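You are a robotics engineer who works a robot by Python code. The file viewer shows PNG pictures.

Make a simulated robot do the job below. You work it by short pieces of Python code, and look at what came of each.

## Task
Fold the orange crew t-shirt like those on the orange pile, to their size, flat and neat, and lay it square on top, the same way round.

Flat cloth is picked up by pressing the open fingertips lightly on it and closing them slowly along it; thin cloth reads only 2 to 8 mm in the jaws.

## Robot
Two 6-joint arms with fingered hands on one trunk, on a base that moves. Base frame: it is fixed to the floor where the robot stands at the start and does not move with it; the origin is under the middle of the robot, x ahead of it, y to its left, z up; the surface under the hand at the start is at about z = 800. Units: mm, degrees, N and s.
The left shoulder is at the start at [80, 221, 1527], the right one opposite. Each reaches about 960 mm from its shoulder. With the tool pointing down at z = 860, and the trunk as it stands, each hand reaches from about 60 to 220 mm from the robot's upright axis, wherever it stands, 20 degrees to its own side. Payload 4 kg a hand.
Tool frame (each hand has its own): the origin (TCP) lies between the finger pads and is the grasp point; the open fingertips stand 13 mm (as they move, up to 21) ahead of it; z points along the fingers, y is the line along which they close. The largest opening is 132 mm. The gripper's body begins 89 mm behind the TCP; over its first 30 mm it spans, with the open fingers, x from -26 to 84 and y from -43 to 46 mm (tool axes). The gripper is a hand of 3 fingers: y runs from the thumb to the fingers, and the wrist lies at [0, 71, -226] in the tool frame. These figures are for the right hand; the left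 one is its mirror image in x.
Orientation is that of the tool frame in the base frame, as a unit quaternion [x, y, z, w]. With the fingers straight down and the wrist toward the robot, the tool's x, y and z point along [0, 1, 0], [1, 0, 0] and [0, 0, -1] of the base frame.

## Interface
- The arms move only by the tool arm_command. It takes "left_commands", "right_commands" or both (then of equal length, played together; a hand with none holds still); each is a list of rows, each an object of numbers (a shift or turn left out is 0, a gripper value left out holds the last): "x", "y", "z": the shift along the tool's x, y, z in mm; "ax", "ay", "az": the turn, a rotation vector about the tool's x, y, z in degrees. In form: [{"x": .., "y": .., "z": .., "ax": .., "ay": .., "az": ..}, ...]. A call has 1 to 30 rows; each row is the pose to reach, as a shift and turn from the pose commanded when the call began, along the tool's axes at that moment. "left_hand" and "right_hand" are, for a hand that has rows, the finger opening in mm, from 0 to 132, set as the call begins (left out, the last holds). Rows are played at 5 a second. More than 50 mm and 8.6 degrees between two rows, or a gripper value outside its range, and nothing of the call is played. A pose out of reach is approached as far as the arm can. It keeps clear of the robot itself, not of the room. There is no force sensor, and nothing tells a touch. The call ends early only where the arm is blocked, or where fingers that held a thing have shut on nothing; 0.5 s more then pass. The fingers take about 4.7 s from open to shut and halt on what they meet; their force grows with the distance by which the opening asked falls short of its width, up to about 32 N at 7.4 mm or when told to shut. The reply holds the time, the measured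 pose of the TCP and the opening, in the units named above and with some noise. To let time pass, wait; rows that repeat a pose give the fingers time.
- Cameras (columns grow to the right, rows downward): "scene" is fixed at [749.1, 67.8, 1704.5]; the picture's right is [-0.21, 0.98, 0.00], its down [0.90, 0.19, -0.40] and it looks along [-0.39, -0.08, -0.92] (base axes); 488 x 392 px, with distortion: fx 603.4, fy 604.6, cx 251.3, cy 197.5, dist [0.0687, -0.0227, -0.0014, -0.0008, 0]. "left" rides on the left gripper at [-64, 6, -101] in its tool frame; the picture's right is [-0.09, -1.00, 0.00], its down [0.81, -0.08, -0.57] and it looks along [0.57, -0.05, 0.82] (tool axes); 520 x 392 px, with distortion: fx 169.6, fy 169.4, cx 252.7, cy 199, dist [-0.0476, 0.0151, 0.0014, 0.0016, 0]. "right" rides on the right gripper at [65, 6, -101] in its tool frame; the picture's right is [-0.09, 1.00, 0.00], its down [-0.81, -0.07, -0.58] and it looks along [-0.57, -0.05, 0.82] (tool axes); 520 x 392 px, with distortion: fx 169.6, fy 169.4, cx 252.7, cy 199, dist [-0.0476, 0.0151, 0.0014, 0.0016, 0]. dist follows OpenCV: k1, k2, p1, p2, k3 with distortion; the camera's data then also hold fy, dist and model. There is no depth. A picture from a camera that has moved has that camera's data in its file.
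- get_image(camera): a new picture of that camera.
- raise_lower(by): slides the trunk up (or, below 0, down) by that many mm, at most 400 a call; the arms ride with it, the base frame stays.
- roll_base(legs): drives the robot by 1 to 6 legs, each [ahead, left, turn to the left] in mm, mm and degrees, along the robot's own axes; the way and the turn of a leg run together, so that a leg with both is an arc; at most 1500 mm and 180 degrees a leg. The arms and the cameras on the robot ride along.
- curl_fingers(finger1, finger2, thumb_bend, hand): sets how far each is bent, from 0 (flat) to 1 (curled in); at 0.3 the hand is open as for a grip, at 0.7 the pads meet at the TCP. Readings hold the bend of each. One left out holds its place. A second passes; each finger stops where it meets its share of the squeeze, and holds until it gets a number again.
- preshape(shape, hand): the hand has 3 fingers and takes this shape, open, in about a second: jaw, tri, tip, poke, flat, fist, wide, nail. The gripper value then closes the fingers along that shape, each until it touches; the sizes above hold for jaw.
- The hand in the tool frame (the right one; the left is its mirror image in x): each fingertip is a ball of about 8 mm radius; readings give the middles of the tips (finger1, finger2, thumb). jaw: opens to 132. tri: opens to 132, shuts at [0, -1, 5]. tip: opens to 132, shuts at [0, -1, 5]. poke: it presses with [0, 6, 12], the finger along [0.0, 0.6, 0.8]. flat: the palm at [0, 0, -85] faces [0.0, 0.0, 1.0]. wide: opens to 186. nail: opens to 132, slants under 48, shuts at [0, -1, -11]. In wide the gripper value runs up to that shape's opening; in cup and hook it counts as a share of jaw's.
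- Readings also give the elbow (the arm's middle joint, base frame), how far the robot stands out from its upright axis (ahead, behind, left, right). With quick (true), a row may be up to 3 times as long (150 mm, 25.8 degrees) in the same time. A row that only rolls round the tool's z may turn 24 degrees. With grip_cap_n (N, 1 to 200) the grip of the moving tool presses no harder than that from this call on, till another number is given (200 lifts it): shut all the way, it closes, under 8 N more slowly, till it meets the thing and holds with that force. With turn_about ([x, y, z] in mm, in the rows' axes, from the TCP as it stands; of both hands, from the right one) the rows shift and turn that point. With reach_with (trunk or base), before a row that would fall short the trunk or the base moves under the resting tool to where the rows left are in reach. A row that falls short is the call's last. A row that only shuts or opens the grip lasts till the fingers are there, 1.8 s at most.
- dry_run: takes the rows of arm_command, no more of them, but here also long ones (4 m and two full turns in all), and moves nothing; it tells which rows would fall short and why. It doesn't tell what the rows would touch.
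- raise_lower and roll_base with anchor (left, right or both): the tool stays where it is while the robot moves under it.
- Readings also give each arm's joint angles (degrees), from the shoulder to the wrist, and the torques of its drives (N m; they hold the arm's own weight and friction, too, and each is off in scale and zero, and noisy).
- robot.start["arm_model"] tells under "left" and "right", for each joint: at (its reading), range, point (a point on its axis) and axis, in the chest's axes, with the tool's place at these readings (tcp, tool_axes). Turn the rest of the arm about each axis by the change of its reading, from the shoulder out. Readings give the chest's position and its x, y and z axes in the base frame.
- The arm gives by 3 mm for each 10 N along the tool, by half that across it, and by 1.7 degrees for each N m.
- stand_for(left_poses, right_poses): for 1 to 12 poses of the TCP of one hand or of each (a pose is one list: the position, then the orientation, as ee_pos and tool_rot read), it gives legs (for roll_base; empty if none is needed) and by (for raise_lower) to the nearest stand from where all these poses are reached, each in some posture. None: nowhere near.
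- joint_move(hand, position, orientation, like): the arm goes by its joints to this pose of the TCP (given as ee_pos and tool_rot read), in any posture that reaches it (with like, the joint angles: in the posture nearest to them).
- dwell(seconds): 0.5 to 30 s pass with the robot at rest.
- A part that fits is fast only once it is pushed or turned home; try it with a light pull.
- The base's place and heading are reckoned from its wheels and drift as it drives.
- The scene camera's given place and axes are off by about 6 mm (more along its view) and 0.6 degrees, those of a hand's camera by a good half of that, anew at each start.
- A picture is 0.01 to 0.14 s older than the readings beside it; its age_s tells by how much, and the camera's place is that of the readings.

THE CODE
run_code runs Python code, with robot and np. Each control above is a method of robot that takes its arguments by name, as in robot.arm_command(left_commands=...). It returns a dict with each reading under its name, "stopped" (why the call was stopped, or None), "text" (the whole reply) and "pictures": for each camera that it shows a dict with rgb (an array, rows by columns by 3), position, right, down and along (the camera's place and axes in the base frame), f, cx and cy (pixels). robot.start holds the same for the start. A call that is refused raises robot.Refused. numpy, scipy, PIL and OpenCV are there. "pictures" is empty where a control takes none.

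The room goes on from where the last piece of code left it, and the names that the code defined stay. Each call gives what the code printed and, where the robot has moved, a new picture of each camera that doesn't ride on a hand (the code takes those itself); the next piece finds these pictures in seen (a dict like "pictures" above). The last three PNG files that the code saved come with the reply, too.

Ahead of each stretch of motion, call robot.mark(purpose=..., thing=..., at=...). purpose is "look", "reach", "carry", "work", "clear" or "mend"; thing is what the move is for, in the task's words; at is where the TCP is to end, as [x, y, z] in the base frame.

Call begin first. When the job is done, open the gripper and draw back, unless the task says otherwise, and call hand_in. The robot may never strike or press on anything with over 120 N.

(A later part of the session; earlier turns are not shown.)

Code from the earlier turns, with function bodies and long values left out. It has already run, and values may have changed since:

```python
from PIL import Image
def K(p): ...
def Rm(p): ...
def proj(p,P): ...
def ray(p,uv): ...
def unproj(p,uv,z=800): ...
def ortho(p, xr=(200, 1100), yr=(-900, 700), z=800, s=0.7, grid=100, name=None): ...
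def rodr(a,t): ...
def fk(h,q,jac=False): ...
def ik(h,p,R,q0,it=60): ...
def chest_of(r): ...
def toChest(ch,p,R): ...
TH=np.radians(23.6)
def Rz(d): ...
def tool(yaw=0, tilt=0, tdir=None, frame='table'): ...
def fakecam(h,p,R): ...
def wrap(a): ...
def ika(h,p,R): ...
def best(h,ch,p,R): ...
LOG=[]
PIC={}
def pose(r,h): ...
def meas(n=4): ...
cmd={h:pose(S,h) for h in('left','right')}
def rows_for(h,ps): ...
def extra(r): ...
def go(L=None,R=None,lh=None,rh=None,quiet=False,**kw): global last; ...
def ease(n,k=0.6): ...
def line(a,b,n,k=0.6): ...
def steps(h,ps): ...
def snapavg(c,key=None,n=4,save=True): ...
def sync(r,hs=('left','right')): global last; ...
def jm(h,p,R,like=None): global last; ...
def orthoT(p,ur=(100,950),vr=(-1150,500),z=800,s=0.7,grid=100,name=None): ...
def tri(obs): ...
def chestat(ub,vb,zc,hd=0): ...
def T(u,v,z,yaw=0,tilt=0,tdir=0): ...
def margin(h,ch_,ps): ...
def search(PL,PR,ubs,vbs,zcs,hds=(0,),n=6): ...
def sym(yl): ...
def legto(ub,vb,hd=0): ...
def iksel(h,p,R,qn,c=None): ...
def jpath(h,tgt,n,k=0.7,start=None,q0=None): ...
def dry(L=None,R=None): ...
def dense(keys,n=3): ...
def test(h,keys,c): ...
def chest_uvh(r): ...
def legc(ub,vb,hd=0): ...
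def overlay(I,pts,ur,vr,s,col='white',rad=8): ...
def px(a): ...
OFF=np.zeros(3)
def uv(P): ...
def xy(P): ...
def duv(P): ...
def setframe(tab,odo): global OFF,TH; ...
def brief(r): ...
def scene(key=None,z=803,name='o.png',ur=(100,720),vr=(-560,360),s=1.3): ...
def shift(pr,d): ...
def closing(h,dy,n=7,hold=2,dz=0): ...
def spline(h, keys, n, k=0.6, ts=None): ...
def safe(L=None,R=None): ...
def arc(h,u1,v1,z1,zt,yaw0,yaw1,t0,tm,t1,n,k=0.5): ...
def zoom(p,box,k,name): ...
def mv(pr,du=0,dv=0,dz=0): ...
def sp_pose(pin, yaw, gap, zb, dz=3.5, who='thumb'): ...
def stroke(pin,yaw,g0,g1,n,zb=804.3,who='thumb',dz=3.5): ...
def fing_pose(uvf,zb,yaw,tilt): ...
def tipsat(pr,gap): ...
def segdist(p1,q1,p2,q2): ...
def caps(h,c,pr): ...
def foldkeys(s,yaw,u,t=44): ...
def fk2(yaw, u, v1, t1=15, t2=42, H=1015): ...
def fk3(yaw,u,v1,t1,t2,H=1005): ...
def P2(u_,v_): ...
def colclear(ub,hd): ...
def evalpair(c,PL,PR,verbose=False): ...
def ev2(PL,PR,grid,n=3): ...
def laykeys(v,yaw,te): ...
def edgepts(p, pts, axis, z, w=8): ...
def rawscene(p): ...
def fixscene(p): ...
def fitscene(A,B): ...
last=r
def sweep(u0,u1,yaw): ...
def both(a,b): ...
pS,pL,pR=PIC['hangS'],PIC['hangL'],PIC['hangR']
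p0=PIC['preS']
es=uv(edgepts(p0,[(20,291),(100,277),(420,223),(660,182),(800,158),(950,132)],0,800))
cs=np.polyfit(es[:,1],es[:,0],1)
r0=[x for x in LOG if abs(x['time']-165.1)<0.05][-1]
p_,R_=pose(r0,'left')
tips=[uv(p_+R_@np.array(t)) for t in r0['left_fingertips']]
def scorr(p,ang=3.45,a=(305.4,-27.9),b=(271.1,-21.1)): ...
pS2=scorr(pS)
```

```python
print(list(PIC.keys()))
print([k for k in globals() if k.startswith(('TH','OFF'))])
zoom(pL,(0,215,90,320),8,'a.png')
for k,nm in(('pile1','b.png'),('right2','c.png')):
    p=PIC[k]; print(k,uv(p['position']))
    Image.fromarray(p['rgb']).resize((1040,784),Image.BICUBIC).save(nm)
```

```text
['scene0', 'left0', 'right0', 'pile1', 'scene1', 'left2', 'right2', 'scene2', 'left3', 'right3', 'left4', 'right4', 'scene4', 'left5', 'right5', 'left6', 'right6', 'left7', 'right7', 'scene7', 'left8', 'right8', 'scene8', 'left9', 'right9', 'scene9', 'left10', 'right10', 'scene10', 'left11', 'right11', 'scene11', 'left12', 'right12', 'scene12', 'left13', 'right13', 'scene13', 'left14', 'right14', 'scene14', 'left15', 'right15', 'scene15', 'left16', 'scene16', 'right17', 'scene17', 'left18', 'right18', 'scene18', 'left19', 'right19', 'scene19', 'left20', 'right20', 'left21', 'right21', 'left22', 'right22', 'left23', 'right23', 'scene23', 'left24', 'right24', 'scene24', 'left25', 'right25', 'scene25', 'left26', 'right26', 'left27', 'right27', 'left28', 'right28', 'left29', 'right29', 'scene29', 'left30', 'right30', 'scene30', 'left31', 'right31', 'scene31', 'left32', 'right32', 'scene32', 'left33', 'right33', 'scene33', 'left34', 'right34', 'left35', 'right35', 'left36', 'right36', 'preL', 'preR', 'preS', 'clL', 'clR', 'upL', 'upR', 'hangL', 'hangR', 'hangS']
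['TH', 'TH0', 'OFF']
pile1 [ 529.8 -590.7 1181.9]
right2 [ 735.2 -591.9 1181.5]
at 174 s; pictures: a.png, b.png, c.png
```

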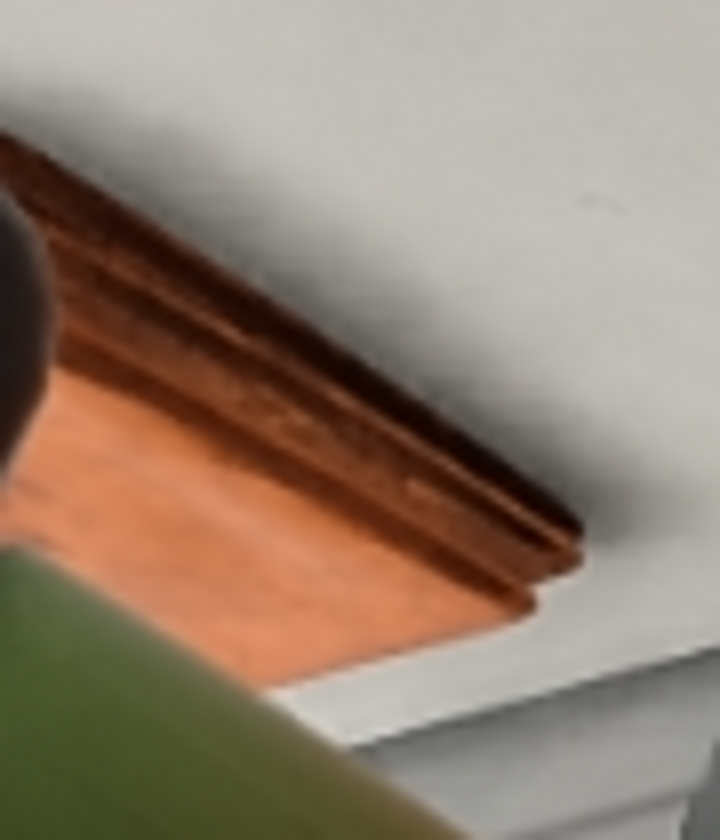

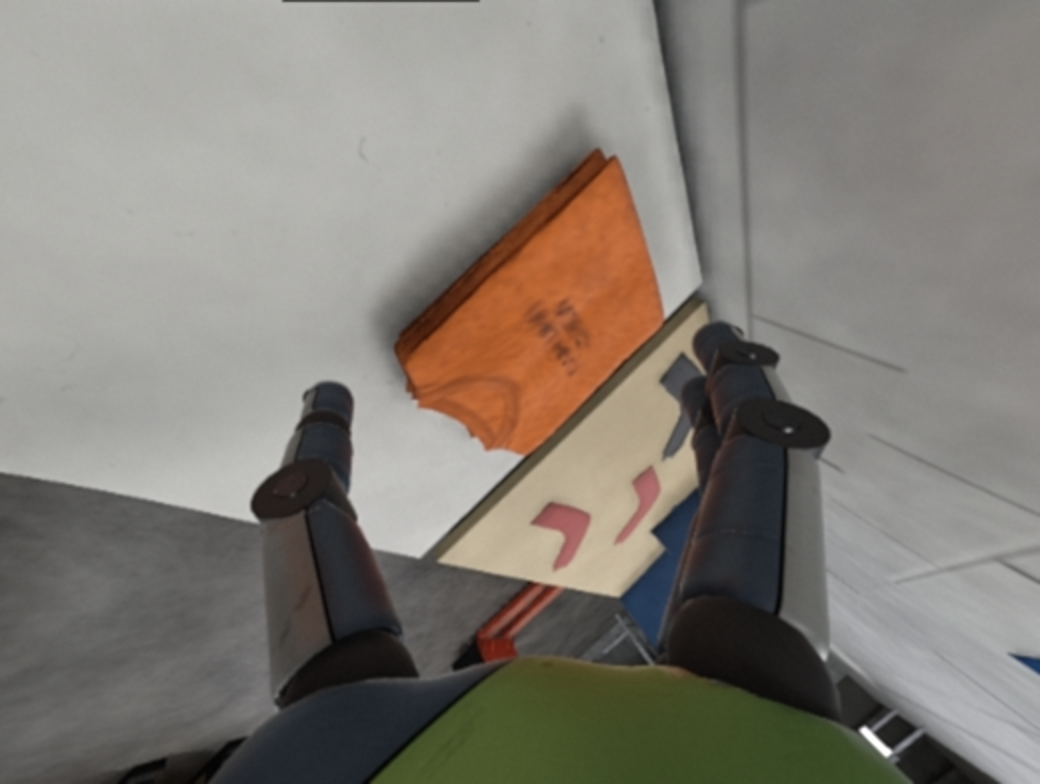

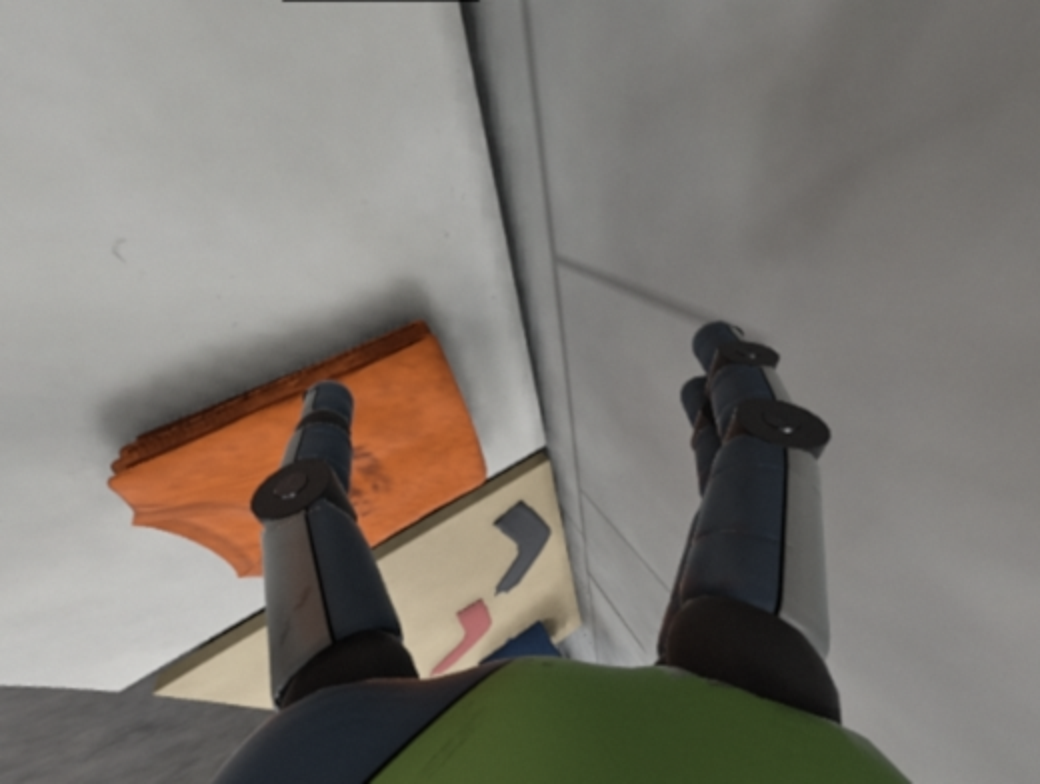

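```python
cn=uv(unproj(pL,[(535/8-.5,215+605/8-.5)],834))[0]; print('corner',cn)
print(uv(unproj(PIC['pile1'],px([(614,157)]),834))[0],uv(unproj(PIC['right2'],px([(432,335)]),834))[0])
# edge: u=125.8-0.049 v
ang=np.degrees(np.arctan(0.049)); M=Rz(-ang)[:2,:2]
A=np.array([[125.8-0.049*v,v] for v in(500,-740)])
B=(A-A[1])@M.T; c2=(cn[:2]-A[1])@M.T; print('corner from edge',c2+[150,0])
```

```text
corner [ 799.8 -750.8  834. ]
[ 780.7 -785.9  834. ] [ 782.7 -775.   834. ]
corner from edge [786.5 -42. ]
at 174 s; pictures: none, as the robot has not moved
```

```python
odo=[xy([*a,0]) for a in A]
setframe([(150,503.5),(150,-738)],odo)
print(chest_uvh(last)); ch=chest_of(last)
def yawof(R):
    y=duv(R[:,1]); z=duv(R[:,2]); return np.degrees(np.arctan2(y[1],y[0])).round(1),z.round(2)
for h in cmd: print(h,uv(cmd[h][0]),yawof(cmd[h][1]))
import itertools
def pairkeys(vl,yl,yr,keys,w=229):
    return [T(u,vl,z,yl,t,0) for u,z,t in keys],[T(u,vl-w,z,yr,t,0) for u,z,t in keys]
for yl,yr in((-194,-174),(-188,-168),(-184,-164)):
  for hd in (0,-10,-20):
    out=[]
    for ub,zc,keys in((-40,1585,[(345,1214,10),(385,1138,5)]),(135,1585,[(500,1135,5),(610,1020,-5)]),(135,1310,[(610,1020,-5),(705,925,-17),(763,868,-25)])):
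        PL,PR=pairkeys(-800,yl,yr,keys); out.append(evalpair(chestat(ub,-750,zc,hd),PL,PR))
    print(yl,yr,hd,out,round(colclear(135,hd)))
```

```text
TH 27.246543632873593 OFF [-27.  -36.6   0. ] res [[8.526512829121202e-14, -0.006136236531119721], [-1.9895196601282805e-13, 0.006136236531119721]]
(array([  22.2, -258.8, 1584.7]), np.float64(65.14345545244878))
left [ 300.8   39.5 1213.9] (np.float64(-105.9), array([ 0. ,  0.2, -1. ]))
right [ 529.7   33.  1213.7] (np.float64(-85.8), array([ 0. ,  0.2, -1. ]))
-194 -174 0 [(-2.2, 124, 58, 479, 350), (6.0, 124, 17, 236, 269), (-1.8, 124, 249, 42, 107)] 83
-194 -174 -10 [(2.9, 124, 97, 479, 348), (6.7, 124, 62, 236, 269), (-0.5, 124, 245, 42, 108)] 61
-194 -174 -20 [(3.5, 124, 106, 479, 348), (5.7, 124, 97, 236, 269), (-2.4, 124, 238, 42, 107)] 37
-188 -168 0 [(-1.7, 124, 61, 479, 350), (6.4, 124, 18, 236, 269), (-2.4, 124, 249, 42, 108)] 83
-188 -168 -10 [(3.2, 124, 99, 479, 347), (10.8, 124, 62, 236, 269), (0.0, 124, 246, 42, 108)] 61
-188 -168 -20 [(4.4, 124, 108, 479, 348), (11.9, 124, 98, 236, 269), (-3.3, 124, 238, 42, 108)] 37
-184 -164 0 [(-1.4, 124, 63, 479, 349), (6.7, 124, 20, 236, 269), (-2.9, 124, 249, 41, 108)] 83
-184 -164 -10 [(3.6, 124, 101, 479, 347), (11.1, 124, 64, 236, 269), (-0.7, 124, 246, 41, 108)] 61
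-184 -164 -20 [(5.0, 124, 109, 479, 348), (12.4, 124, 99, 236, 269), (-4.0, 124, 239, 41, 108)] 37
at 174 s; pictures: none, as the robot has not moved
```

```python
print({h:[(j['range']) for j in robot.start['arm_model'][h]['joints']] if 'joints' in robot.start['arm_model'][h] else robot.start['arm_model'][h] for h in('left',)})
for zc in (1250,1280,1310,1350,1400):
  for t in (-15,-25,-35):
    c=chestat(140,-750,zc,-10)
    print(zc,t,best('left',c,*T(763,-800,868,-186,t,0)),best('right',c,*T(763,-1029,868,-166,t,0)),evalpair(c,*pairkeys(-800,-186,-166,[(763,868,t)]))[3])
```

```text
{'left': {'at': [-0.02, 37.06, 0.0, 66.96, 0.0, -115.17, -0.03], 'range': [[-107.0, 107.0], [-66.0, 124.0], [0.0, 0.0], [2.0, 147.0], [-164.0, 164.0], [-115.0, 115.0], [-172.0, 172.0]], 'point': [[73.5, 220.2, 104.1], [73.9, 220.2, 0.5], [142.0, 220.2, -89.0], [331.3, 220.2, -274.8], [446.7, 220.2, -284.7], [672.1, 220.1, -227.4], [658.8, 220.2, -296.1]], 'axis': [[-0.004, -0.0004, 1.0], [-0.0003, -1.0, -0.0004], [0.0, 0.0, 0.0], [-0.0003, -1.0, -0.0004], [-0.9692, 0.0004, -0.2461], [-0.0003, -1.0, -0.0005], [0.1896, -0.0005, 0.9819]], 'slides': [False, False, False, False, False, False, False], 'tcp': [719.9, 220.2, -459.0], 'tool_axes': [[0.0007, 1.0, 0.0004], [0.874, -0.0008, 0.4859], [0.4859, 0.0, -0.874]]}}
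1250 -15 (577, 10, [-16, 34, 0, 86, -7, -96, -162]) (601, 8, [-4, 38, 0, 79, 12, -94, 164]) 66
1250 -25 (613, 11, [-14, 40, 0, 76, -3, -100, -161]) (641, 7, [-4, 45, 0, 67, 11, -98, 165]) 42
1250 -35 (651, 11, [-13, 46, 0, 63, 2, -103, -161]) (682, 7, [-4, 52, 0, 50, 10, -99, 165]) 2
1280 -15 (585, 11, [-16, 33, 0, 84, -7, -92, -161]) (609, 9, [-4, 36, 0, 77, 12, -90, 163]) 66
1280 -25 (621, 11, [-14, 38, 0, 73, -3, -96, -161]) (648, 8, [-4, 43, 0, 64, 10, -94, 164]) 42
1280 -35 (659, 10, [-13, 45, 0, 60, 2, -99, -162]) (689, 8, [-4, 52, 0, 46, 9, -95, 164]) 2
1310 -15 (595, 11, [-16, 31, 0, 81, -7, -88, -161]) (618, 10, [-4, 35, 0, 74, 12, -86, 162]) 66
1310 -25 (630, 11, [-14, 37, 0, 70, -3, -92, -161]) (657, 9, [-4, 42, 0, 61, 10, -90, 163]) 42
1310 -35 (668, 10, [-13, 44, 0, 56, 2, -94, -162]) (698, 9, [-4, 52, 0, 41, 9, -90, 163]) 2
1350 -15 (610, 12, [-16, 30, 0, 77, -7, -82, -160]) (633, 11, [-4, 34, 0, 70, 12, -80, 161]) 66
1350 -25 (645, 11, [-14, 36, 0, 65, -3, -86, -161]) (671, 10, [-4, 42, 0, 55, 11, -84, 162]) 42
1350 -35 (682, 10, [-13, 44, 0, 50, 2, -88, -162]) (712, 10, [-4, 54, 0, 31, 10, -81, 162]) 2
1400 -15 (632, 13, [-16, 29, 0, 70, -8, -74, -159]) (654, 12, [-4, 33, 0, 62, 12, -72, 160]) 66
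1400 -25 (666, 12, [-14, 36, 0, 57, -3, -78, -160]) (691, 12, [-4, 43, 0, 45, 11, -75, 160]) 42
1400 -35 (703, 10, [-13, 46, 0, 38, 2, -78, -162]) (731, None) -99
at 174 s; pictures: none, as the robot has not moved
```

```python
for zc in (1440,1470,1500):
  c=chestat(142,-750,zc,-10)
  for u,z,t in ((763,868,-5),(763,868,-12),(763,868,-20),(520,1135,10),(520,1135,20),(540,1105,10),(540,1105,20),(610,1020,0),(610,1020,10)):
    print(zc,(u,z,t),best('left',c,*T(u,-800,z,-186,t,0)),best('right',c,*T(u,-1029,z,-166,t,0)),evalpair(c,*pairkeys(-800,-186,-166,[(u,z,t)]))[2:4])
```

```text
1440 (763, 868, -5) (622, 17, [-18, 22, 0, 73, -14, -62, -155]) (639, 16, [-3, 25, 0, 67, 15, -60, 156]) (254, 83)
1440 (763, 868, -12) (641, 15, [-17, 26, 0, 67, -10, -66, -157]) (661, 15, [-3, 31, 0, 59, 13, -64, 157]) (279, 71)
1440 (763, 868, -20) (666, 13, [-15, 32, 0, 57, -5, -70, -159]) (689, 13, [-4, 38, 0, 47, 12, -67, 159]) (310, 58)
1440 (520, 1135, 10) (307, 5, [-48, 6, 0, 142, -40, -108, -156]) (262, -3, [5, 0, 0, 150, 21, -103, 163]) (143, 346)
1440 (520, 1135, 20) (299, 4, [-54, 1, 0, 143, -49, -98, -152]) (241, -6, [8, -8, 0, 153, 24, -89, 159]) (101, 351)
1440 (540, 1105, 10) (328, 9, [-44, 4, 0, 138, -36, -101, -153]) (291, 2, [4, -2, 0, 145, 20, -96, 161]) (137, 326)
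1440 (540, 1105, 20) (320, 7, [-50, -2, 0, 140, -46, -92, -149]) (272, -1, [6, -10, 0, 148, 23, -82, 157]) (92, 331)
1440 (610, 1020, 0) (424, 19, [-31, 6, 0, 120, -22, -92, -153]) (417, 11, [0, 5, 0, 122, 15, -89, 161]) (160, 245)
1440 (610, 1020, 10) (407, 23, [-35, 1, 0, 124, -30, -83, -149]) (392, 14, [1, -2, 0, 126, 18, -78, 158]) (136, 256)
1470 (763, 868, -5) (639, 19, [-18, 22, 0, 67, -15, -57, -153]) (655, 18, [-3, 26, 0, 61, 16, -55, 154]) (256, 83)
1470 (763, 868, -12) (657, 16, [-17, 27, 0, 61, -10, -61, -156]) (677, 16, [-3, 32, 0, 53, 14, -59, 156]) (282, 71)
1470 (763, 868, -20) (681, 14, [-15, 33, 0, 50, -6, -64, -158]) (704, 15, [-4, 41, 0, 37, 13, -60, 157]) (316, 58)
1470 (520, 1135, 10) (318, 7, [-48, 2, 0, 140, -39, -103, -151]) (274, -1, [5, -5, 0, 148, 21, -96, 161]) (123, 346)
1470 (520, 1135, 20) (312, 6, [-54, -3, 0, 141, -48, -94, -147]) (257, -4, [8, -13, 0, 151, 25, -82, 156]) (74, 351)
1470 (540, 1105, 10) (341, 11, [-44, 0, 0, 136, -36, -96, -149]) (305, 5, [4, -6, 0, 142, 20, -89, 159]) (115, 326)
1470 (540, 1105, 20) (335, 10, [-50, -5, 0, 137, -46, -88, -144]) (290, 2, [6, -14, 0, 145, 24, -75, 154]) (71, 331)
1470 (610, 1020, 0) (438, 21, [-31, 4, 0, 117, -22, -87, -151]) (432, 13, [0, 3, 0, 119, 15, -84, 159]) (151, 245)
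1470 (610, 1020, 10) (423, 26, [-35, -1, 0, 120, -30, -78, -146]) (409, 16, [1, -4, 0, 123, 18, -73, 156]) (128, 256)
1500 (763, 868, -5) (657, 21, [-18, 23, 0, 61, -16, -52, -151]) (673, 20, [-3, 27, 0, 54, 17, -50, 152]) (261, 83)
1500 (763, 868, -12) (674, 17, [-17, 28, 0, 54, -11, -55, -155]) (693, 18, [-3, 34, 0, 44, 15, -52, 154]) (288, 71)
1500 (763, 868, -20) (698, 14, [-15, 36, 0, 41, -6, -57, -158]) (720, 16, [-4, 48, 0, 18, 15, -48, 153]) (326, 58)
1500 (520, 1135, 10) (331, 9, [-48, -2, 0, 138, -38, -98, -148]) (289, 2, [5, -9, 0, 145, 21, -90, 158]) (98, 346)
1500 (520, 1135, 20) (327, 9, [-54, -7, 0, 138, -48, -90, -142]) (275, -1, [8, -17, 0, 148, 25, -75, 152]) (54, 351)
1500 (540, 1105, 10) (355, 14, [-44, -3, 0, 133, -36, -91, -146]) (322, 8, [4, -10, 0, 139, 20, -83, 157]) (96, 326)
1500 (540, 1105, 20) (352, 13, [-50, -8, 0, 134, -46, -84, -140]) (309, 5, [6, -17, 0, 142, 25, -69, 151]) (56, 331)
1500 (610, 1020, 0) (455, 23, [-31, 2, 0, 114, -22, -82, -149]) (448, 14, [0, 1, 0, 115, 16, -79, 158]) (143, 245)
1500 (610, 1020, 10) (441, 28, [-35, -3, 0, 117, -31, -74, -144]) (428, 18, [1, -5, 0, 120, 19, -68, 154]) (119, 256)
at 174 s; pictures: none, as the robot has not moved
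```

```python
ims=[orthoT(PIC[k],ur=(-700,400),vr=(-1600,0),z=0,s=0.32,grid=200) for k in('pile1','right0','hangR','left0')]
W,H=ims[0].size; I=Image.new('RGB',(2*W,2*H))
for i,m in enumerate(ims): I.paste(m,((i%2)*W,(i//2)*H))
I.save('a.png')
def simlegs(legs,p,h,k=0.957):
    out=[]; p=np.array(p[:2],float)
    for a,l,t in legs:
        for i in range(40):
            p=p+(Rz(h+t*k/80)@np.array([a,l,0.]))[:2]/40; h+=t*k/40; out.append((*p,h,colclear(p[0],h)))
    return np.array(out)
def leg_(p,h,q,g,k=0.957):
    th=g-h; d=(Rz(-h-th/2)@np.r_[np.array(q)-np.array(p[:2]),0])[:2]
    if abs(th)>1e-3: d*=np.radians(th/2)/np.sin(np.radians(th/2))
    return [round(float(d[0]),1),round(float(d[1]),1),round(float(th/k),2)]
p0_,h0_=chest_uvh(last)
for legs in([leg_(p0_,h0_,(-45,-742),-10)],[leg_(p0_,h0_,(-25,-470),27),leg_((-25,-470),27,(-45,-742),-10)]):
    s=simlegs(legs,p0_,h0_); print(legs,s[-1],s[:,3].min())
```

```text
[[-304.6, -427.2, -78.52]] [ -45.  -742.   -10.   240.8] 37.34276226145951
[[-188.3, -114.6, -39.86], [-61.0, -270.7, -38.66]] [ -45.  -741.9  -10.   240.7] 46.9751504165709
at 174 s; pictures: a.png
```

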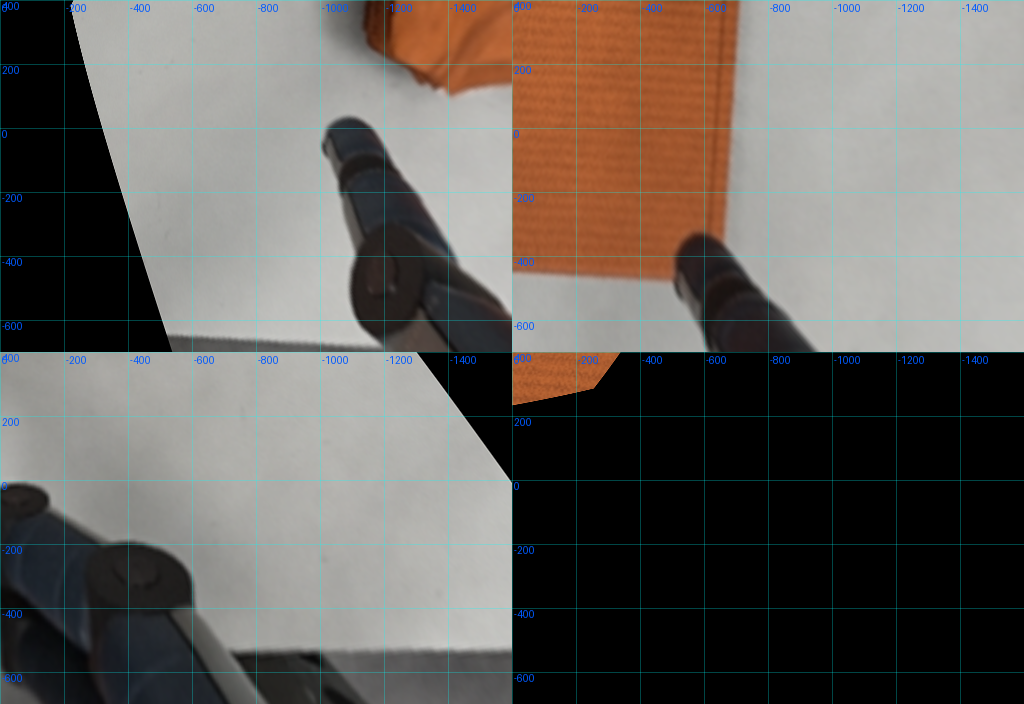

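```python
tgt=np.array([-100,-950,0.]); good=[]
for k,p in PIC.items():
    o=uv(p['position']); t=(o[2]-800)/o[2]; x=o+(tgt-o)*t
    d=xy(tgt)-p['position']; 
    if d@np.array(p['along'])<=0: continue
    q=proj(p,xy(tgt)[None])[0]; H,W=p['rgb'].shape[:2]
    if x[0]<150 and 0<q[0]<W and 0<q[1]<H: good.append(k); print(k,o,q)
ks=good[:4]
if ks:
    I=Image.new('RGB',(1040,784))
    for i,k in enumerate(ks): I.paste(Image.fromarray(PIC[k]['rgb']),((i%2)*520,(i//2)*392))
    I.save('a.png')
    ims=[orthoT(PIC[k],ur=(-700,400),vr=(-1600,0),z=0,s=0.32,grid=200) for k in ks]
    W,H=ims[0].size; I=Image.new('RGB',(2*W,2*H))
    for i,m in enumerate(ims): I.paste(m,((i%2)*W,(i//2)*H))
    I.save('b.png')
```

```text
left25 [-172.8 -194.5 1016.3] [62.6 55.7]
left29 [ 233.6 -306.  1106.4] [115.7  61.6]
left30 [ 241.5   65.9 1106.8] [61.4 85.5]
hangL [ 236.9   34.4 1315.5] [ 6.5 51.6]
at 174 s; pictures: a.png, b.png
```

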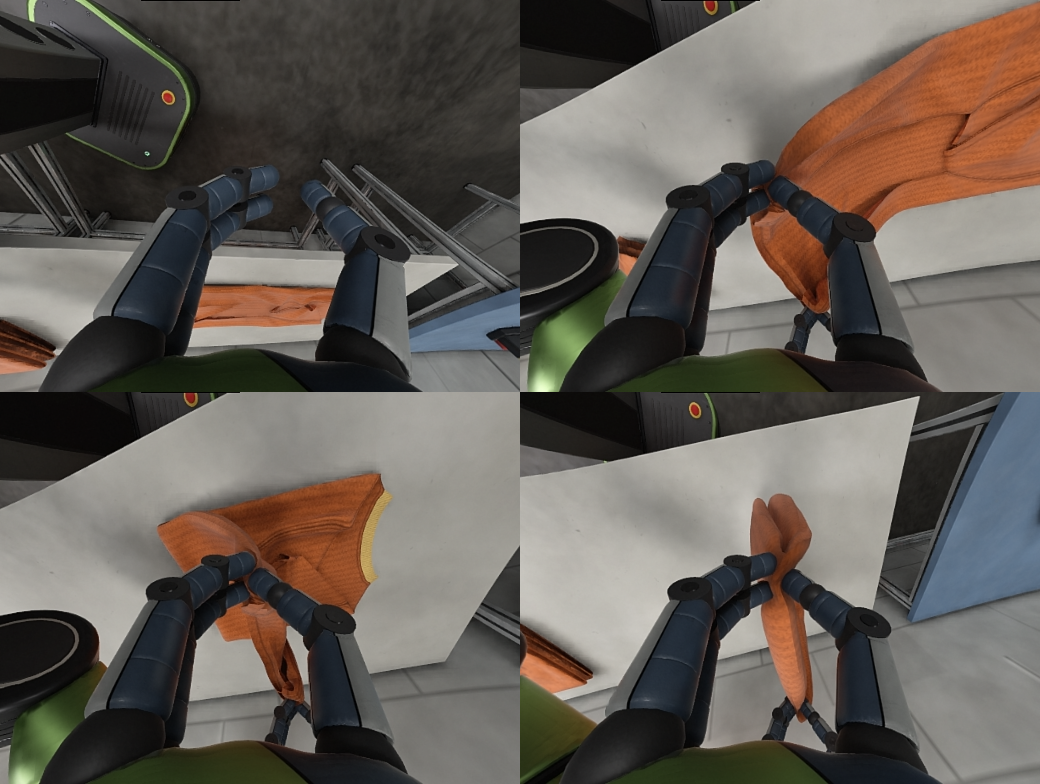

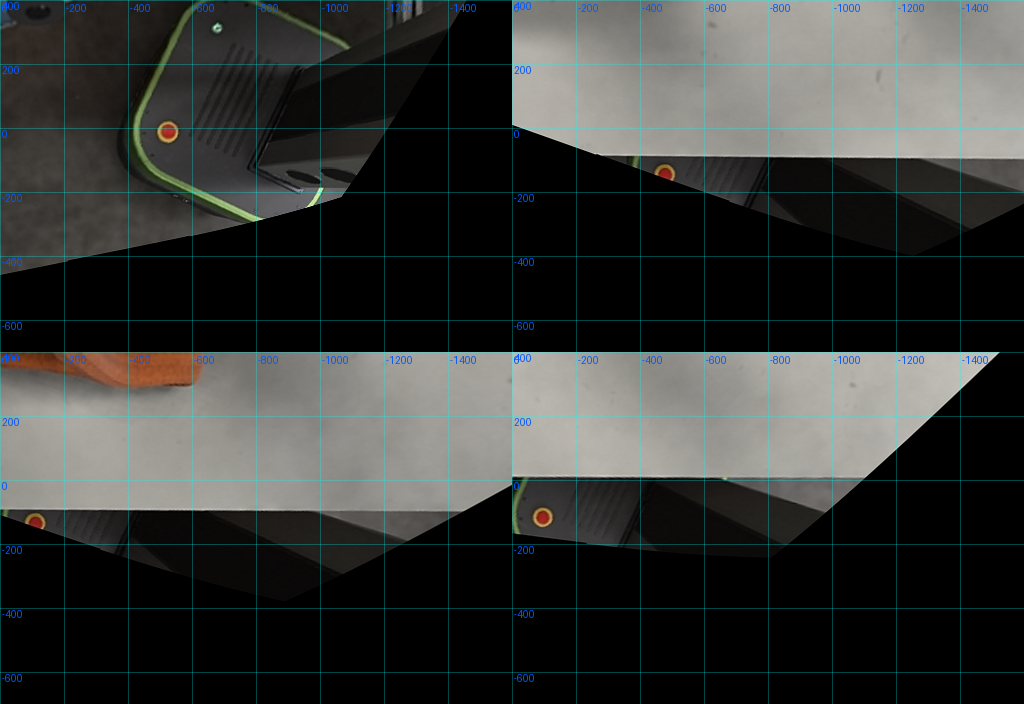

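```python
legs=[leg_(p0_,h0_,(-30,-470),27),leg_((-30,-470),27,(-55,-742),-10)]
s=simlegs(legs,p0_,h0_)
mid=(uv(cmd['left'][0])+uv(cmd['right'][0]))/2; rel=Rz(-h0_)@np.r_[mid[:2]-p0_[:2],0]
path=np.array([x[:2]+(Rz(x[2])@rel)[:2] for x in s]); print(path[::8].round(),path[-1],s[:,3].min())
relL=Rz(-h0_)@np.r_[uv(cmd['left'][0])[:2]-p0_[:2],0]
endL=s[-1,:2]+(Rz(s[-1,2])@relL)[:2]
robot.mark(purpose='carry',thing='folded orange t-shirt, to the orange pile',at=list(map(float,xy([*endL,1214]))))
r=robot.roll_base(legs=legs); sync(r); ch=chest_of(last); brief(r); extra(r)
pl=snapavg('left','atL'); pr_=snapavg('right','atR')
```

```text
[[ 421.   24.]
 [ 456.  -75.]
 [ 477. -179.]
 [ 485. -284.]
 [ 478. -390.]
 [ 463. -495.]
 [ 464. -613.]
 [ 451. -731.]
 [ 423. -845.]
 [ 380. -955.]] [  330.9 -1046.3] 47.097264605716475
t 178.5 stopped None chest [ -71.9 -751.  1584.5] -14.10805745943729
  left uvz [ 273.1 -969.1 1214.9] err [0. 0. 0.] 0.0deg gap 2.3 tips [[-11.7, 2.8, 4.3], [12.5, 3.4, 5.4], [0.0, -14.0, 3.3]] q [-61.6, 16.0, 0.0, 114.1, -48.9, -103.9, -134.0] tq [0.1, 12.43, 0.48, 6.86, -0.49, 0.58, 0.01]
  right uvz [  309.5 -1195.4  1214.4] err [0. 0. 0.] 0.0deg gap 0.0 tips [[11.4, 4.0, 5.5], [-11.5, 5.9, 5.6], [0.0, -13.7, 3.3]] q [29.0, 5.2, 0.0, 128.9, 40.4, -98.3, 141.0] tq [-0.08, 10.63, -1.95, 7.21, -0.15, 0.24, 0.07]
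at 181 s; pictures: scene, left.png, right.png
```

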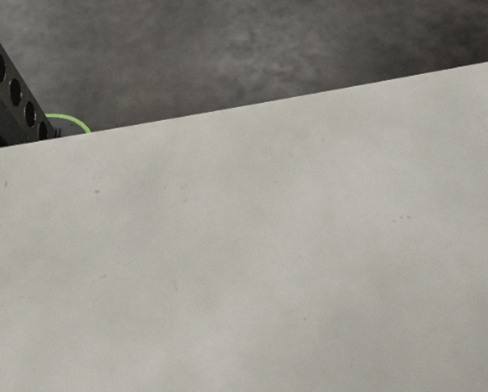

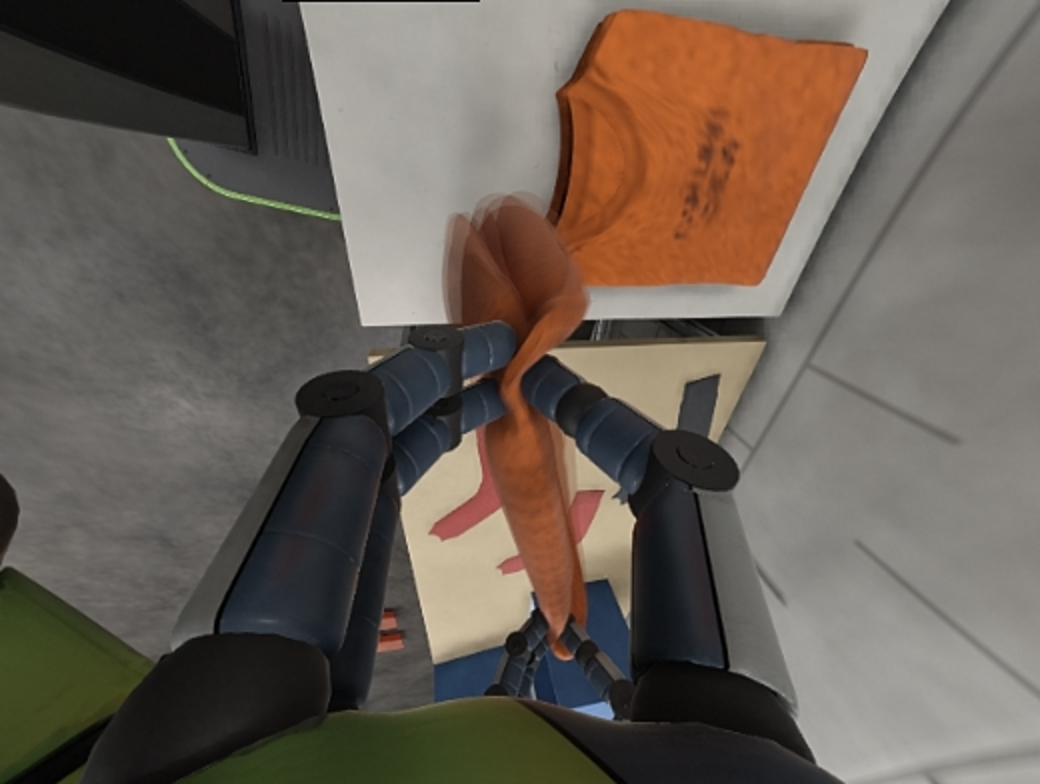

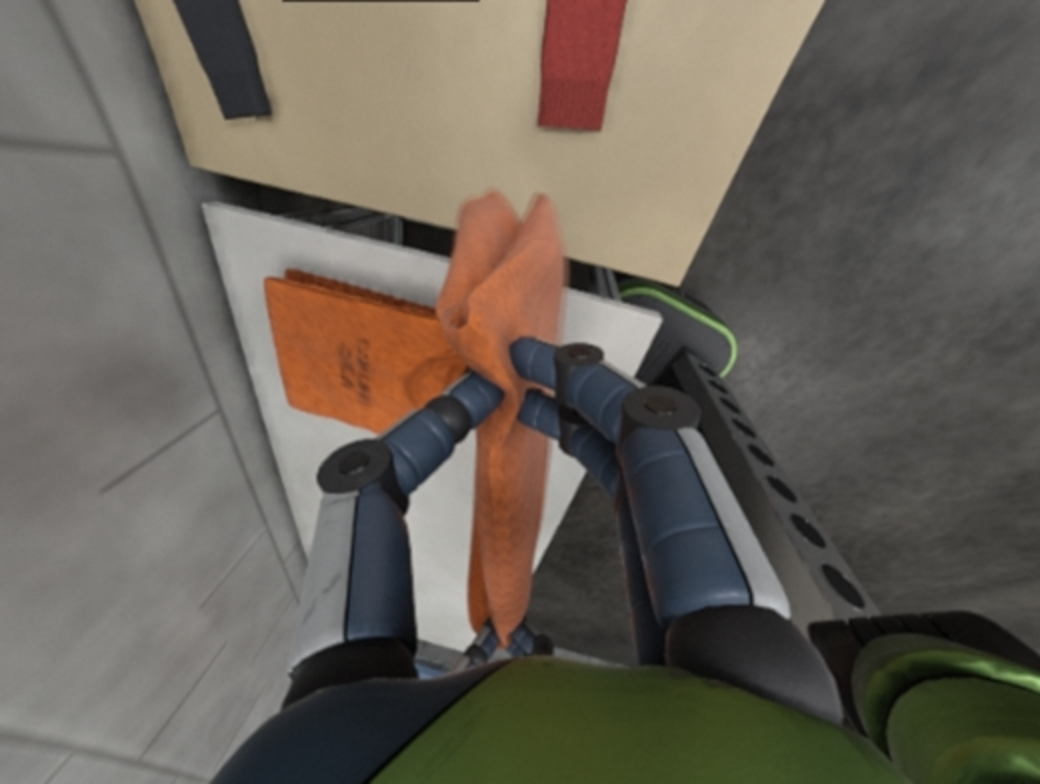

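```python
pl=snapavg('left','atL',n=3,save=False); pr_=snapavg('right','atR',n=3,save=False)
I=Image.new('RGB',(1040,1000))
for i,k in enumerate(('hangL','atL','hangR','atR')):
    I.paste(Image.fromarray(PIC[k]['rgb'][135:260,195:325]).resize((520,500),Image.BICUBIC),((i%2)*520,(i//2)*500))
I.save('a.png')
orthoT(pl,ur=(100,950),vr=(-1250,-650),z=800,s=1.2,name='b.png')
orthoT(pr_,ur=(100,950),vr=(-1250,-650),z=800,s=1.2,name='c.png')
```

```text
at 183 s; pictures: a.png, b.png, c.png
```

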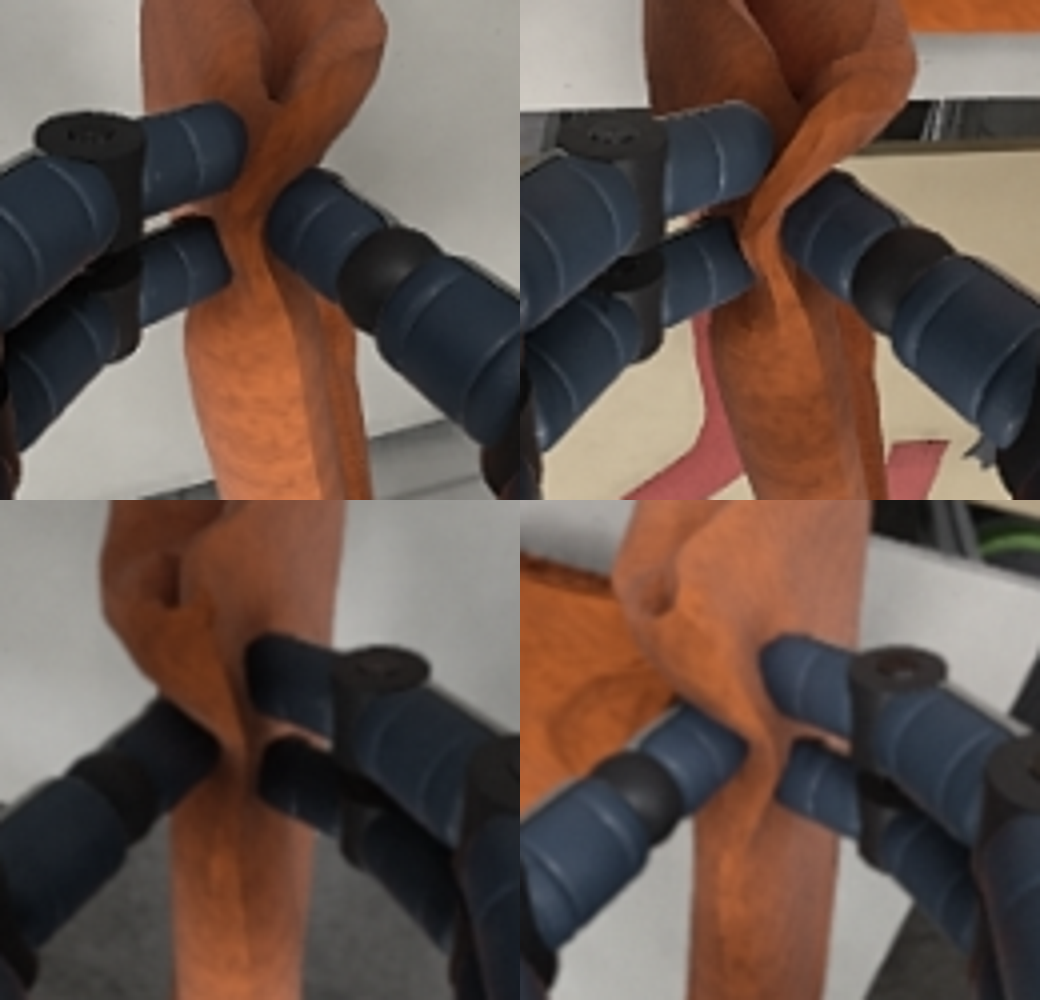

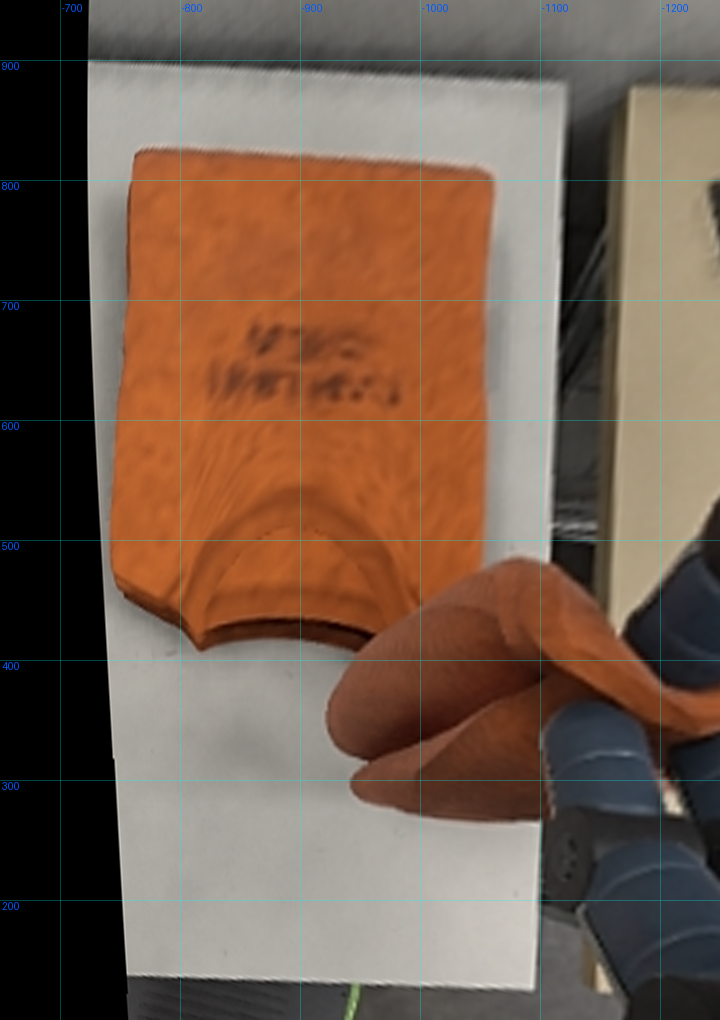

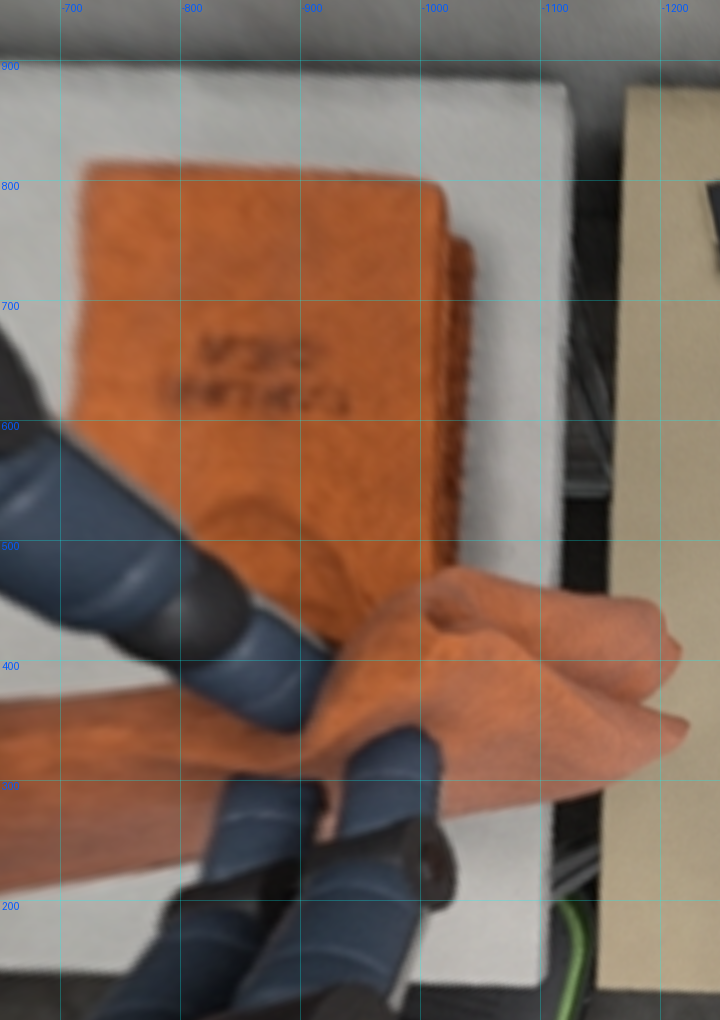

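```python
pL,pR=PIC['atL'],PIC['atR']
eF=uv(edgepts(pL,[(301,15),(312,80),(325,150),(345,250),(358,310)],1,800,w=5)); print(eF)
eR=uv(edgepts(pL,[(370,325),(420,324),(620,319),(700,318),(770,316)],0,800,w=3)); print(eR)
eR2=uv(edgepts(pR,[(220,205),(300,222),(420,250),(590,293),(645,308)],0,800,w=3)); print(eR2)
for e in(eR,eR2): print(np.polyfit(e[:,0],e[:,1],1)*[1000,1])
print(np.polyfit(eF[:,1],eF[:,0],1)*[1000,1])
zoom(pL,(260,0,445,155),5,'a.png'); zoom(pR,(120,120,250,230),7,'b.png')
```

```text
[[  137.2  -764.    800. ]
 [  135.6  -812.    800. ]
 [  133.1  -874.5   800. ]
 [  129.1  -986.5   800. ]
 [  126.4 -1070.3   800. ]]
[[  138.1 -1095.8   800. ]
 [  212.9 -1099.2   800. ]
 [  548.  -1110.3   800. ]
 [  706.3 -1116.7   800. ]
 [  860.1 -1121.7   800. ]]
[[  843.4 -1127.5   800. ]
 [  705.  -1123.8   800. ]
 [  507.1 -1117.9   800. ]
 [  242.7 -1109.4   800. ]
 [  158.5 -1106.5   800. ]]
[  -35.6 -1091.2]
[  -30.9 -1101.9]
[ 35.7 164.4]
at 183 s; pictures: a.png, b.png
```

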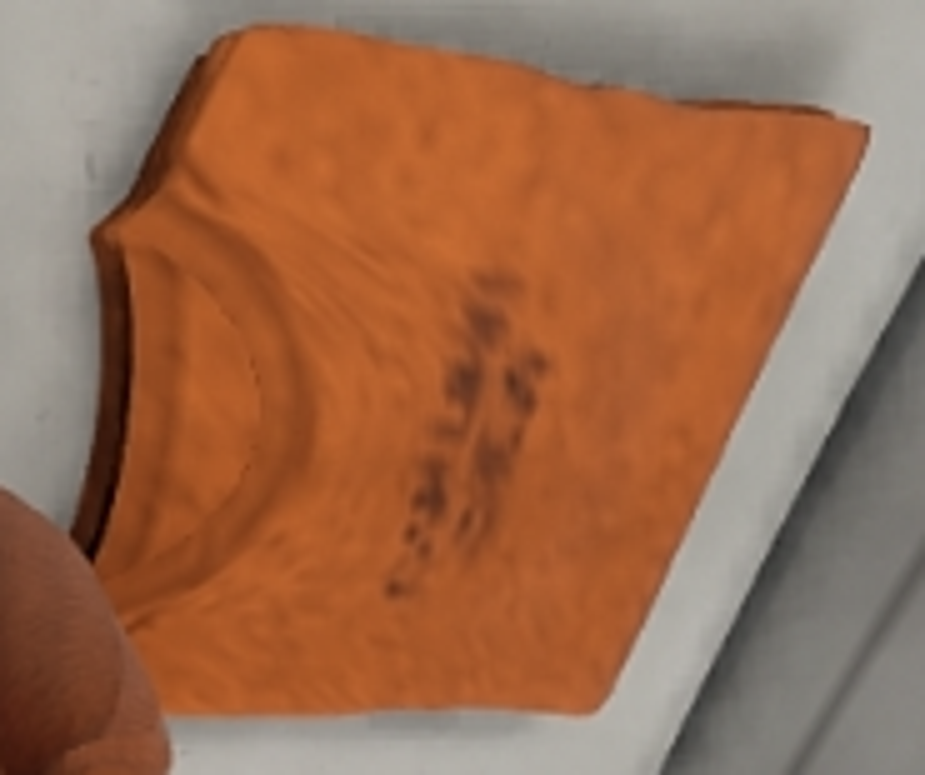

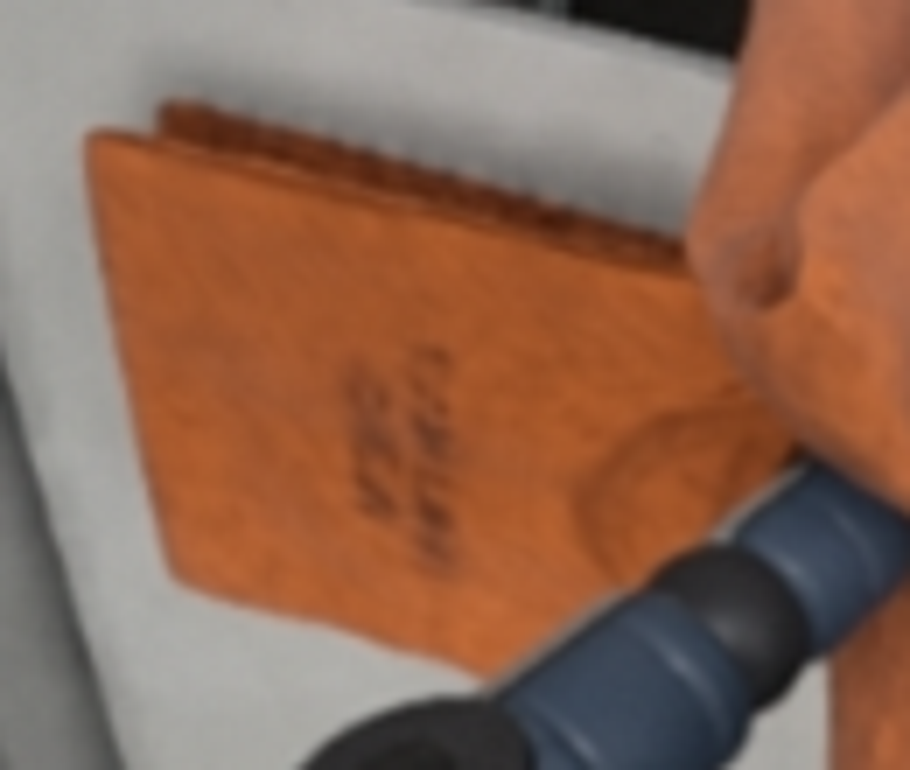

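```python
def reframe(tab,cur):
    # keeps old pictures usable: they are stored with the frame they were taken in
    setframe(tab,[xy([*c,0]) for c in cur])
FR_hang=(TH,OFF.copy())
reframe([(150,-1112),(907.4,-1112)],[(125.1,-1100.6),(882,-1126.2)])
ch=chest_of(last); print(chest_uvh(last))
for h in cmd: print(h,uv(cmd[h][0]),yawof(cmd[h][1]))
print(uv(pL['position']),uv(pR['position']))
def Z(box,k,q): return (box[0]+q[0]/k-.5,box[1]+q[1]/k-.5)
bl,br=(260,0),(120,120)
for nm,a,b in(('far left',(869,125),(175,583)),('far right',(602,712),(86,137)),('C of CAN',(397,592),(437,352)),('collar low',(313,415),(578,495)),('W end',(530,355),(375,520))):
    print(nm,tri([(pL,Z(bl,5,a)),(pR,Z(br,7,b))]))
for nm,a,b in(('table back right',px([(779,316)])[0],px([(203,202)])[0]),('table front right',px([(361,325)])[0],px([(662,314)])[0])):
    print(nm,tri([(pL,a),(pR,b)]))
for z in(838,850):
    print(z,[uv(unproj(pL,[Z(bl,5,q)],z))[0][:2].round().tolist() for q in((869,125),(602,712),(235,30),(100,235),(170,712),(600,88))])
```

```text
TH 25.30941450112516 OFF [-23.  -16.7   0. ] res [[0.033599985422739564, -2.2737367544323206e-13], [-0.03359998542214271, -2.2737367544323206e-13]]
(array([ -58.6, -769.3, 1584.5]), np.float64(-12.170928327688863))
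left [ 293.5 -975.5 1214.9] (np.float64(176.8), array([ 0.2,  0. , -1. ]))
right [  337.6 -1200.5  1214.4] (np.float64(-163.1), array([ 0.2,  0. , -1. ]))
[ 274.5 -911.1 1315.6] [  333.3 -1264.3  1313.9]
far left (array([ 774. , -766.6,  853.9]), [np.float64(0.7), np.float64(0.7)])
far right (array([  765.8, -1032.2,   858. ]), [np.float64(2.1), np.float64(2.1)])
C of CAN (array([ 600.6, -967.6,  854.5]), [np.float64(1.4), np.float64(1.4)])
collar low (array([ 540.5, -887.3,  829. ]), [np.float64(2.3), np.float64(2.3)])
W end (array([ 639.3, -856.8,  855. ]), [np.float64(0.1), np.float64(0.1)])
table back right (array([  904.8, -1107.8,   798.6]), [np.float64(1.8), np.float64(1.8)])
table front right (array([  148.7, -1110.4,   784.2]), [np.float64(2.5), np.float64(2.5)])
838 [[792.0, -761.0], [791.0, -1038.0], [466.0, -756.0], [417.0, -825.0], [486.0, -1038.0], [644.0, -759.0]]
850 [[779.0, -765.0], [778.0, -1034.0], [461.0, -760.0], [413.0, -827.0], [481.0, -1035.0], [634.0, -763.0]]
at 183 s; pictures: none, as the robot has not moved
```

```python
VL=-776.5; YL,YR=-190,-168
keys=[(338,1188,10),(375,1150,8),(450,1125,5),(530,1085,0),(610,1015,-5)]
for k in keys:
    PL,PR=pairkeys(VL,YL,YR,[k]); print(k,evalpair(ch,PL,PR),best('left',ch,*PL[0]),best('right',ch,*PR[0]))
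for zc in(1585,1370):
  c=chestat(138,-742,zc,-10)
  for k in [(610,1015,-5),(705,935,-17),(763,880,-25),(790,870,-15)]:
    PL,PR=pairkeys(VL,YL,YR,[k]); print(zc,k,evalpair(c,PL,PR),best('left',c,*PL[0]),best('right',c,*PR[0]))
```

```text
(338, 1188, 10) (5.9, 127, 100, 528, 347) (319, 7, [-37, -10, 0, 140, -30, -87, -152]) (323, 6, [-8, -9, 0, 139, 11, -81, 166])
(375, 1150, 8) (6.4, 127, 109, 490, 346) (365, 15, [-30, -9, 0, 132, -25, -81, -154]) (379, 6, [-9, -6, 0, 129, 11, -76, 166])
(450, 1125, 5) (6.2, 126, 142, 414, 350) (432, 12, [-21, 0, 0, 119, -17, -77, -160]) (462, 6, [-9, 6, 0, 112, 10, -74, 166])
(530, 1085, 0) (6.7, 126, 203, 325, 334) (523, 8, [-14, 11, 0, 99, -11, -72, -164]) (565, 7, [-10, 19, 0, 89, 10, -69, 165])
(610, 1015, -5) (5.4, 126, 282, 236, 264) (635, 5, [-9, 25, 0, 69, -7, -59, -167]) (684, 10, [-10, 37, 0, 49, 11, -52, 162])
1585 (610, 1015, -5) (11.7, 127, 138, 236, 264) (512, 20, [-26, 0, 0, 102, -15, -70, -152]) (517, 12, [-3, 1, 0, 101, 13, -69, 160])
1585 (705, 935, -17) (11.1, 127, 252, 121, 180) (654, 11, [-16, 21, 0, 62, -5, -60, -161]) (675, 12, [-5, 26, 0, 53, 11, -58, 160])
1585 (763, 880, -25) (np.float64(-165.51063499957797), -99, -99, -99, -99) (755, None) (782, None)
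1585 (790, 870, -15) (np.float64(-159.2291539393991), -99, -99, -99, -99) (750, None) (775, None)
1370 (610, 1015, -5) (4.2, 126, 202, 236, 155) (403, 10, [-26, 14, 0, 124, -15, -105, -162]) (409, 4, [-3, 14, 0, 123, 12, -104, 168])
1370 (705, 935, -17) (5.3, 126, 267, 121, 180) (544, 8, [-16, 24, 0, 94, -4, -95, -164]) (569, 5, [-5, 28, 0, 88, 10, -94, 167])
1370 (763, 880, -25) (6.0, 126, 327, 42, 120) (643, 6, [-13, 35, 0, 66, 0, -85, -166]) (674, 7, [-6, 42, 0, 54, 9, -82, 165])
1370 (790, 870, -15) (6.1, 126, 314, 39, 116) (634, 6, [-13, 32, 0, 69, -4, -76, -166]) (664, 8, [-6, 39, 0, 58, 10, -73, 164])
at 183 s; pictures: none, as the robot has not moved
```

```python
PL,PR=pairkeys(VL,YL,YR,[keys[0]])
L=spline('left',PL,12,k=1.0); R=spline('right',PR,12,k=1.0)
print(evalpair(ch,L,R))
if safe(L,R):
    robot.mark(purpose='carry',thing='folded orange t-shirt, in line with the orange pile',at=list(map(float,PL[0][0])))
    r=go(L,R)
    pl=snapavg('left','k1L'); pr_=snapavg('right','k1R')
```

```text
(5.9, 76, 100, 528, 346)
dry True [(25.5, 0.9), (24.4, 0.6)] 
t 186.6 stopped None chest [ -58.  -765.4 1584.5] -12.159769370455319
  left uvz [ 338.6 -774.7 1187.2] err [ 0.6  1.8 -0.8] 0.3deg gap 2.3 tips [[-11.7, 2.8, 4.3], [12.5, 3.4, 5.4], [0.0, -14.0, 3.3]] q [-37.8, -10.5, 0.0, 140.2, -30.4, -88.4, -151.6] tq [-0.67, 4.82, 0.31, 7.61, -0.43, 0.57, -0.01]
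  right uvz [  338.2 -1004.1  1188. ] err [0.2 1.4 0. ] 0.0deg gap 0.0 tips [[11.4, 4.0, 5.5], [-11.5, 5.9, 5.6], [0.0, -13.7, 3.3]] q [-7.6, -10.1, 0.0, 139.9, 11.3, -81.2, 165.9] tq [0.66, 5.07, -1.74, 7.66, -0.45, 0.23, 0.03]
["left joints allow a turn about the tool's z of: [20.0, -50.0]", "right joints allow a turn about the tool's z of: [0.0, -60.0]"]
at 187 s; pictures: scene, left.png, right.png
```

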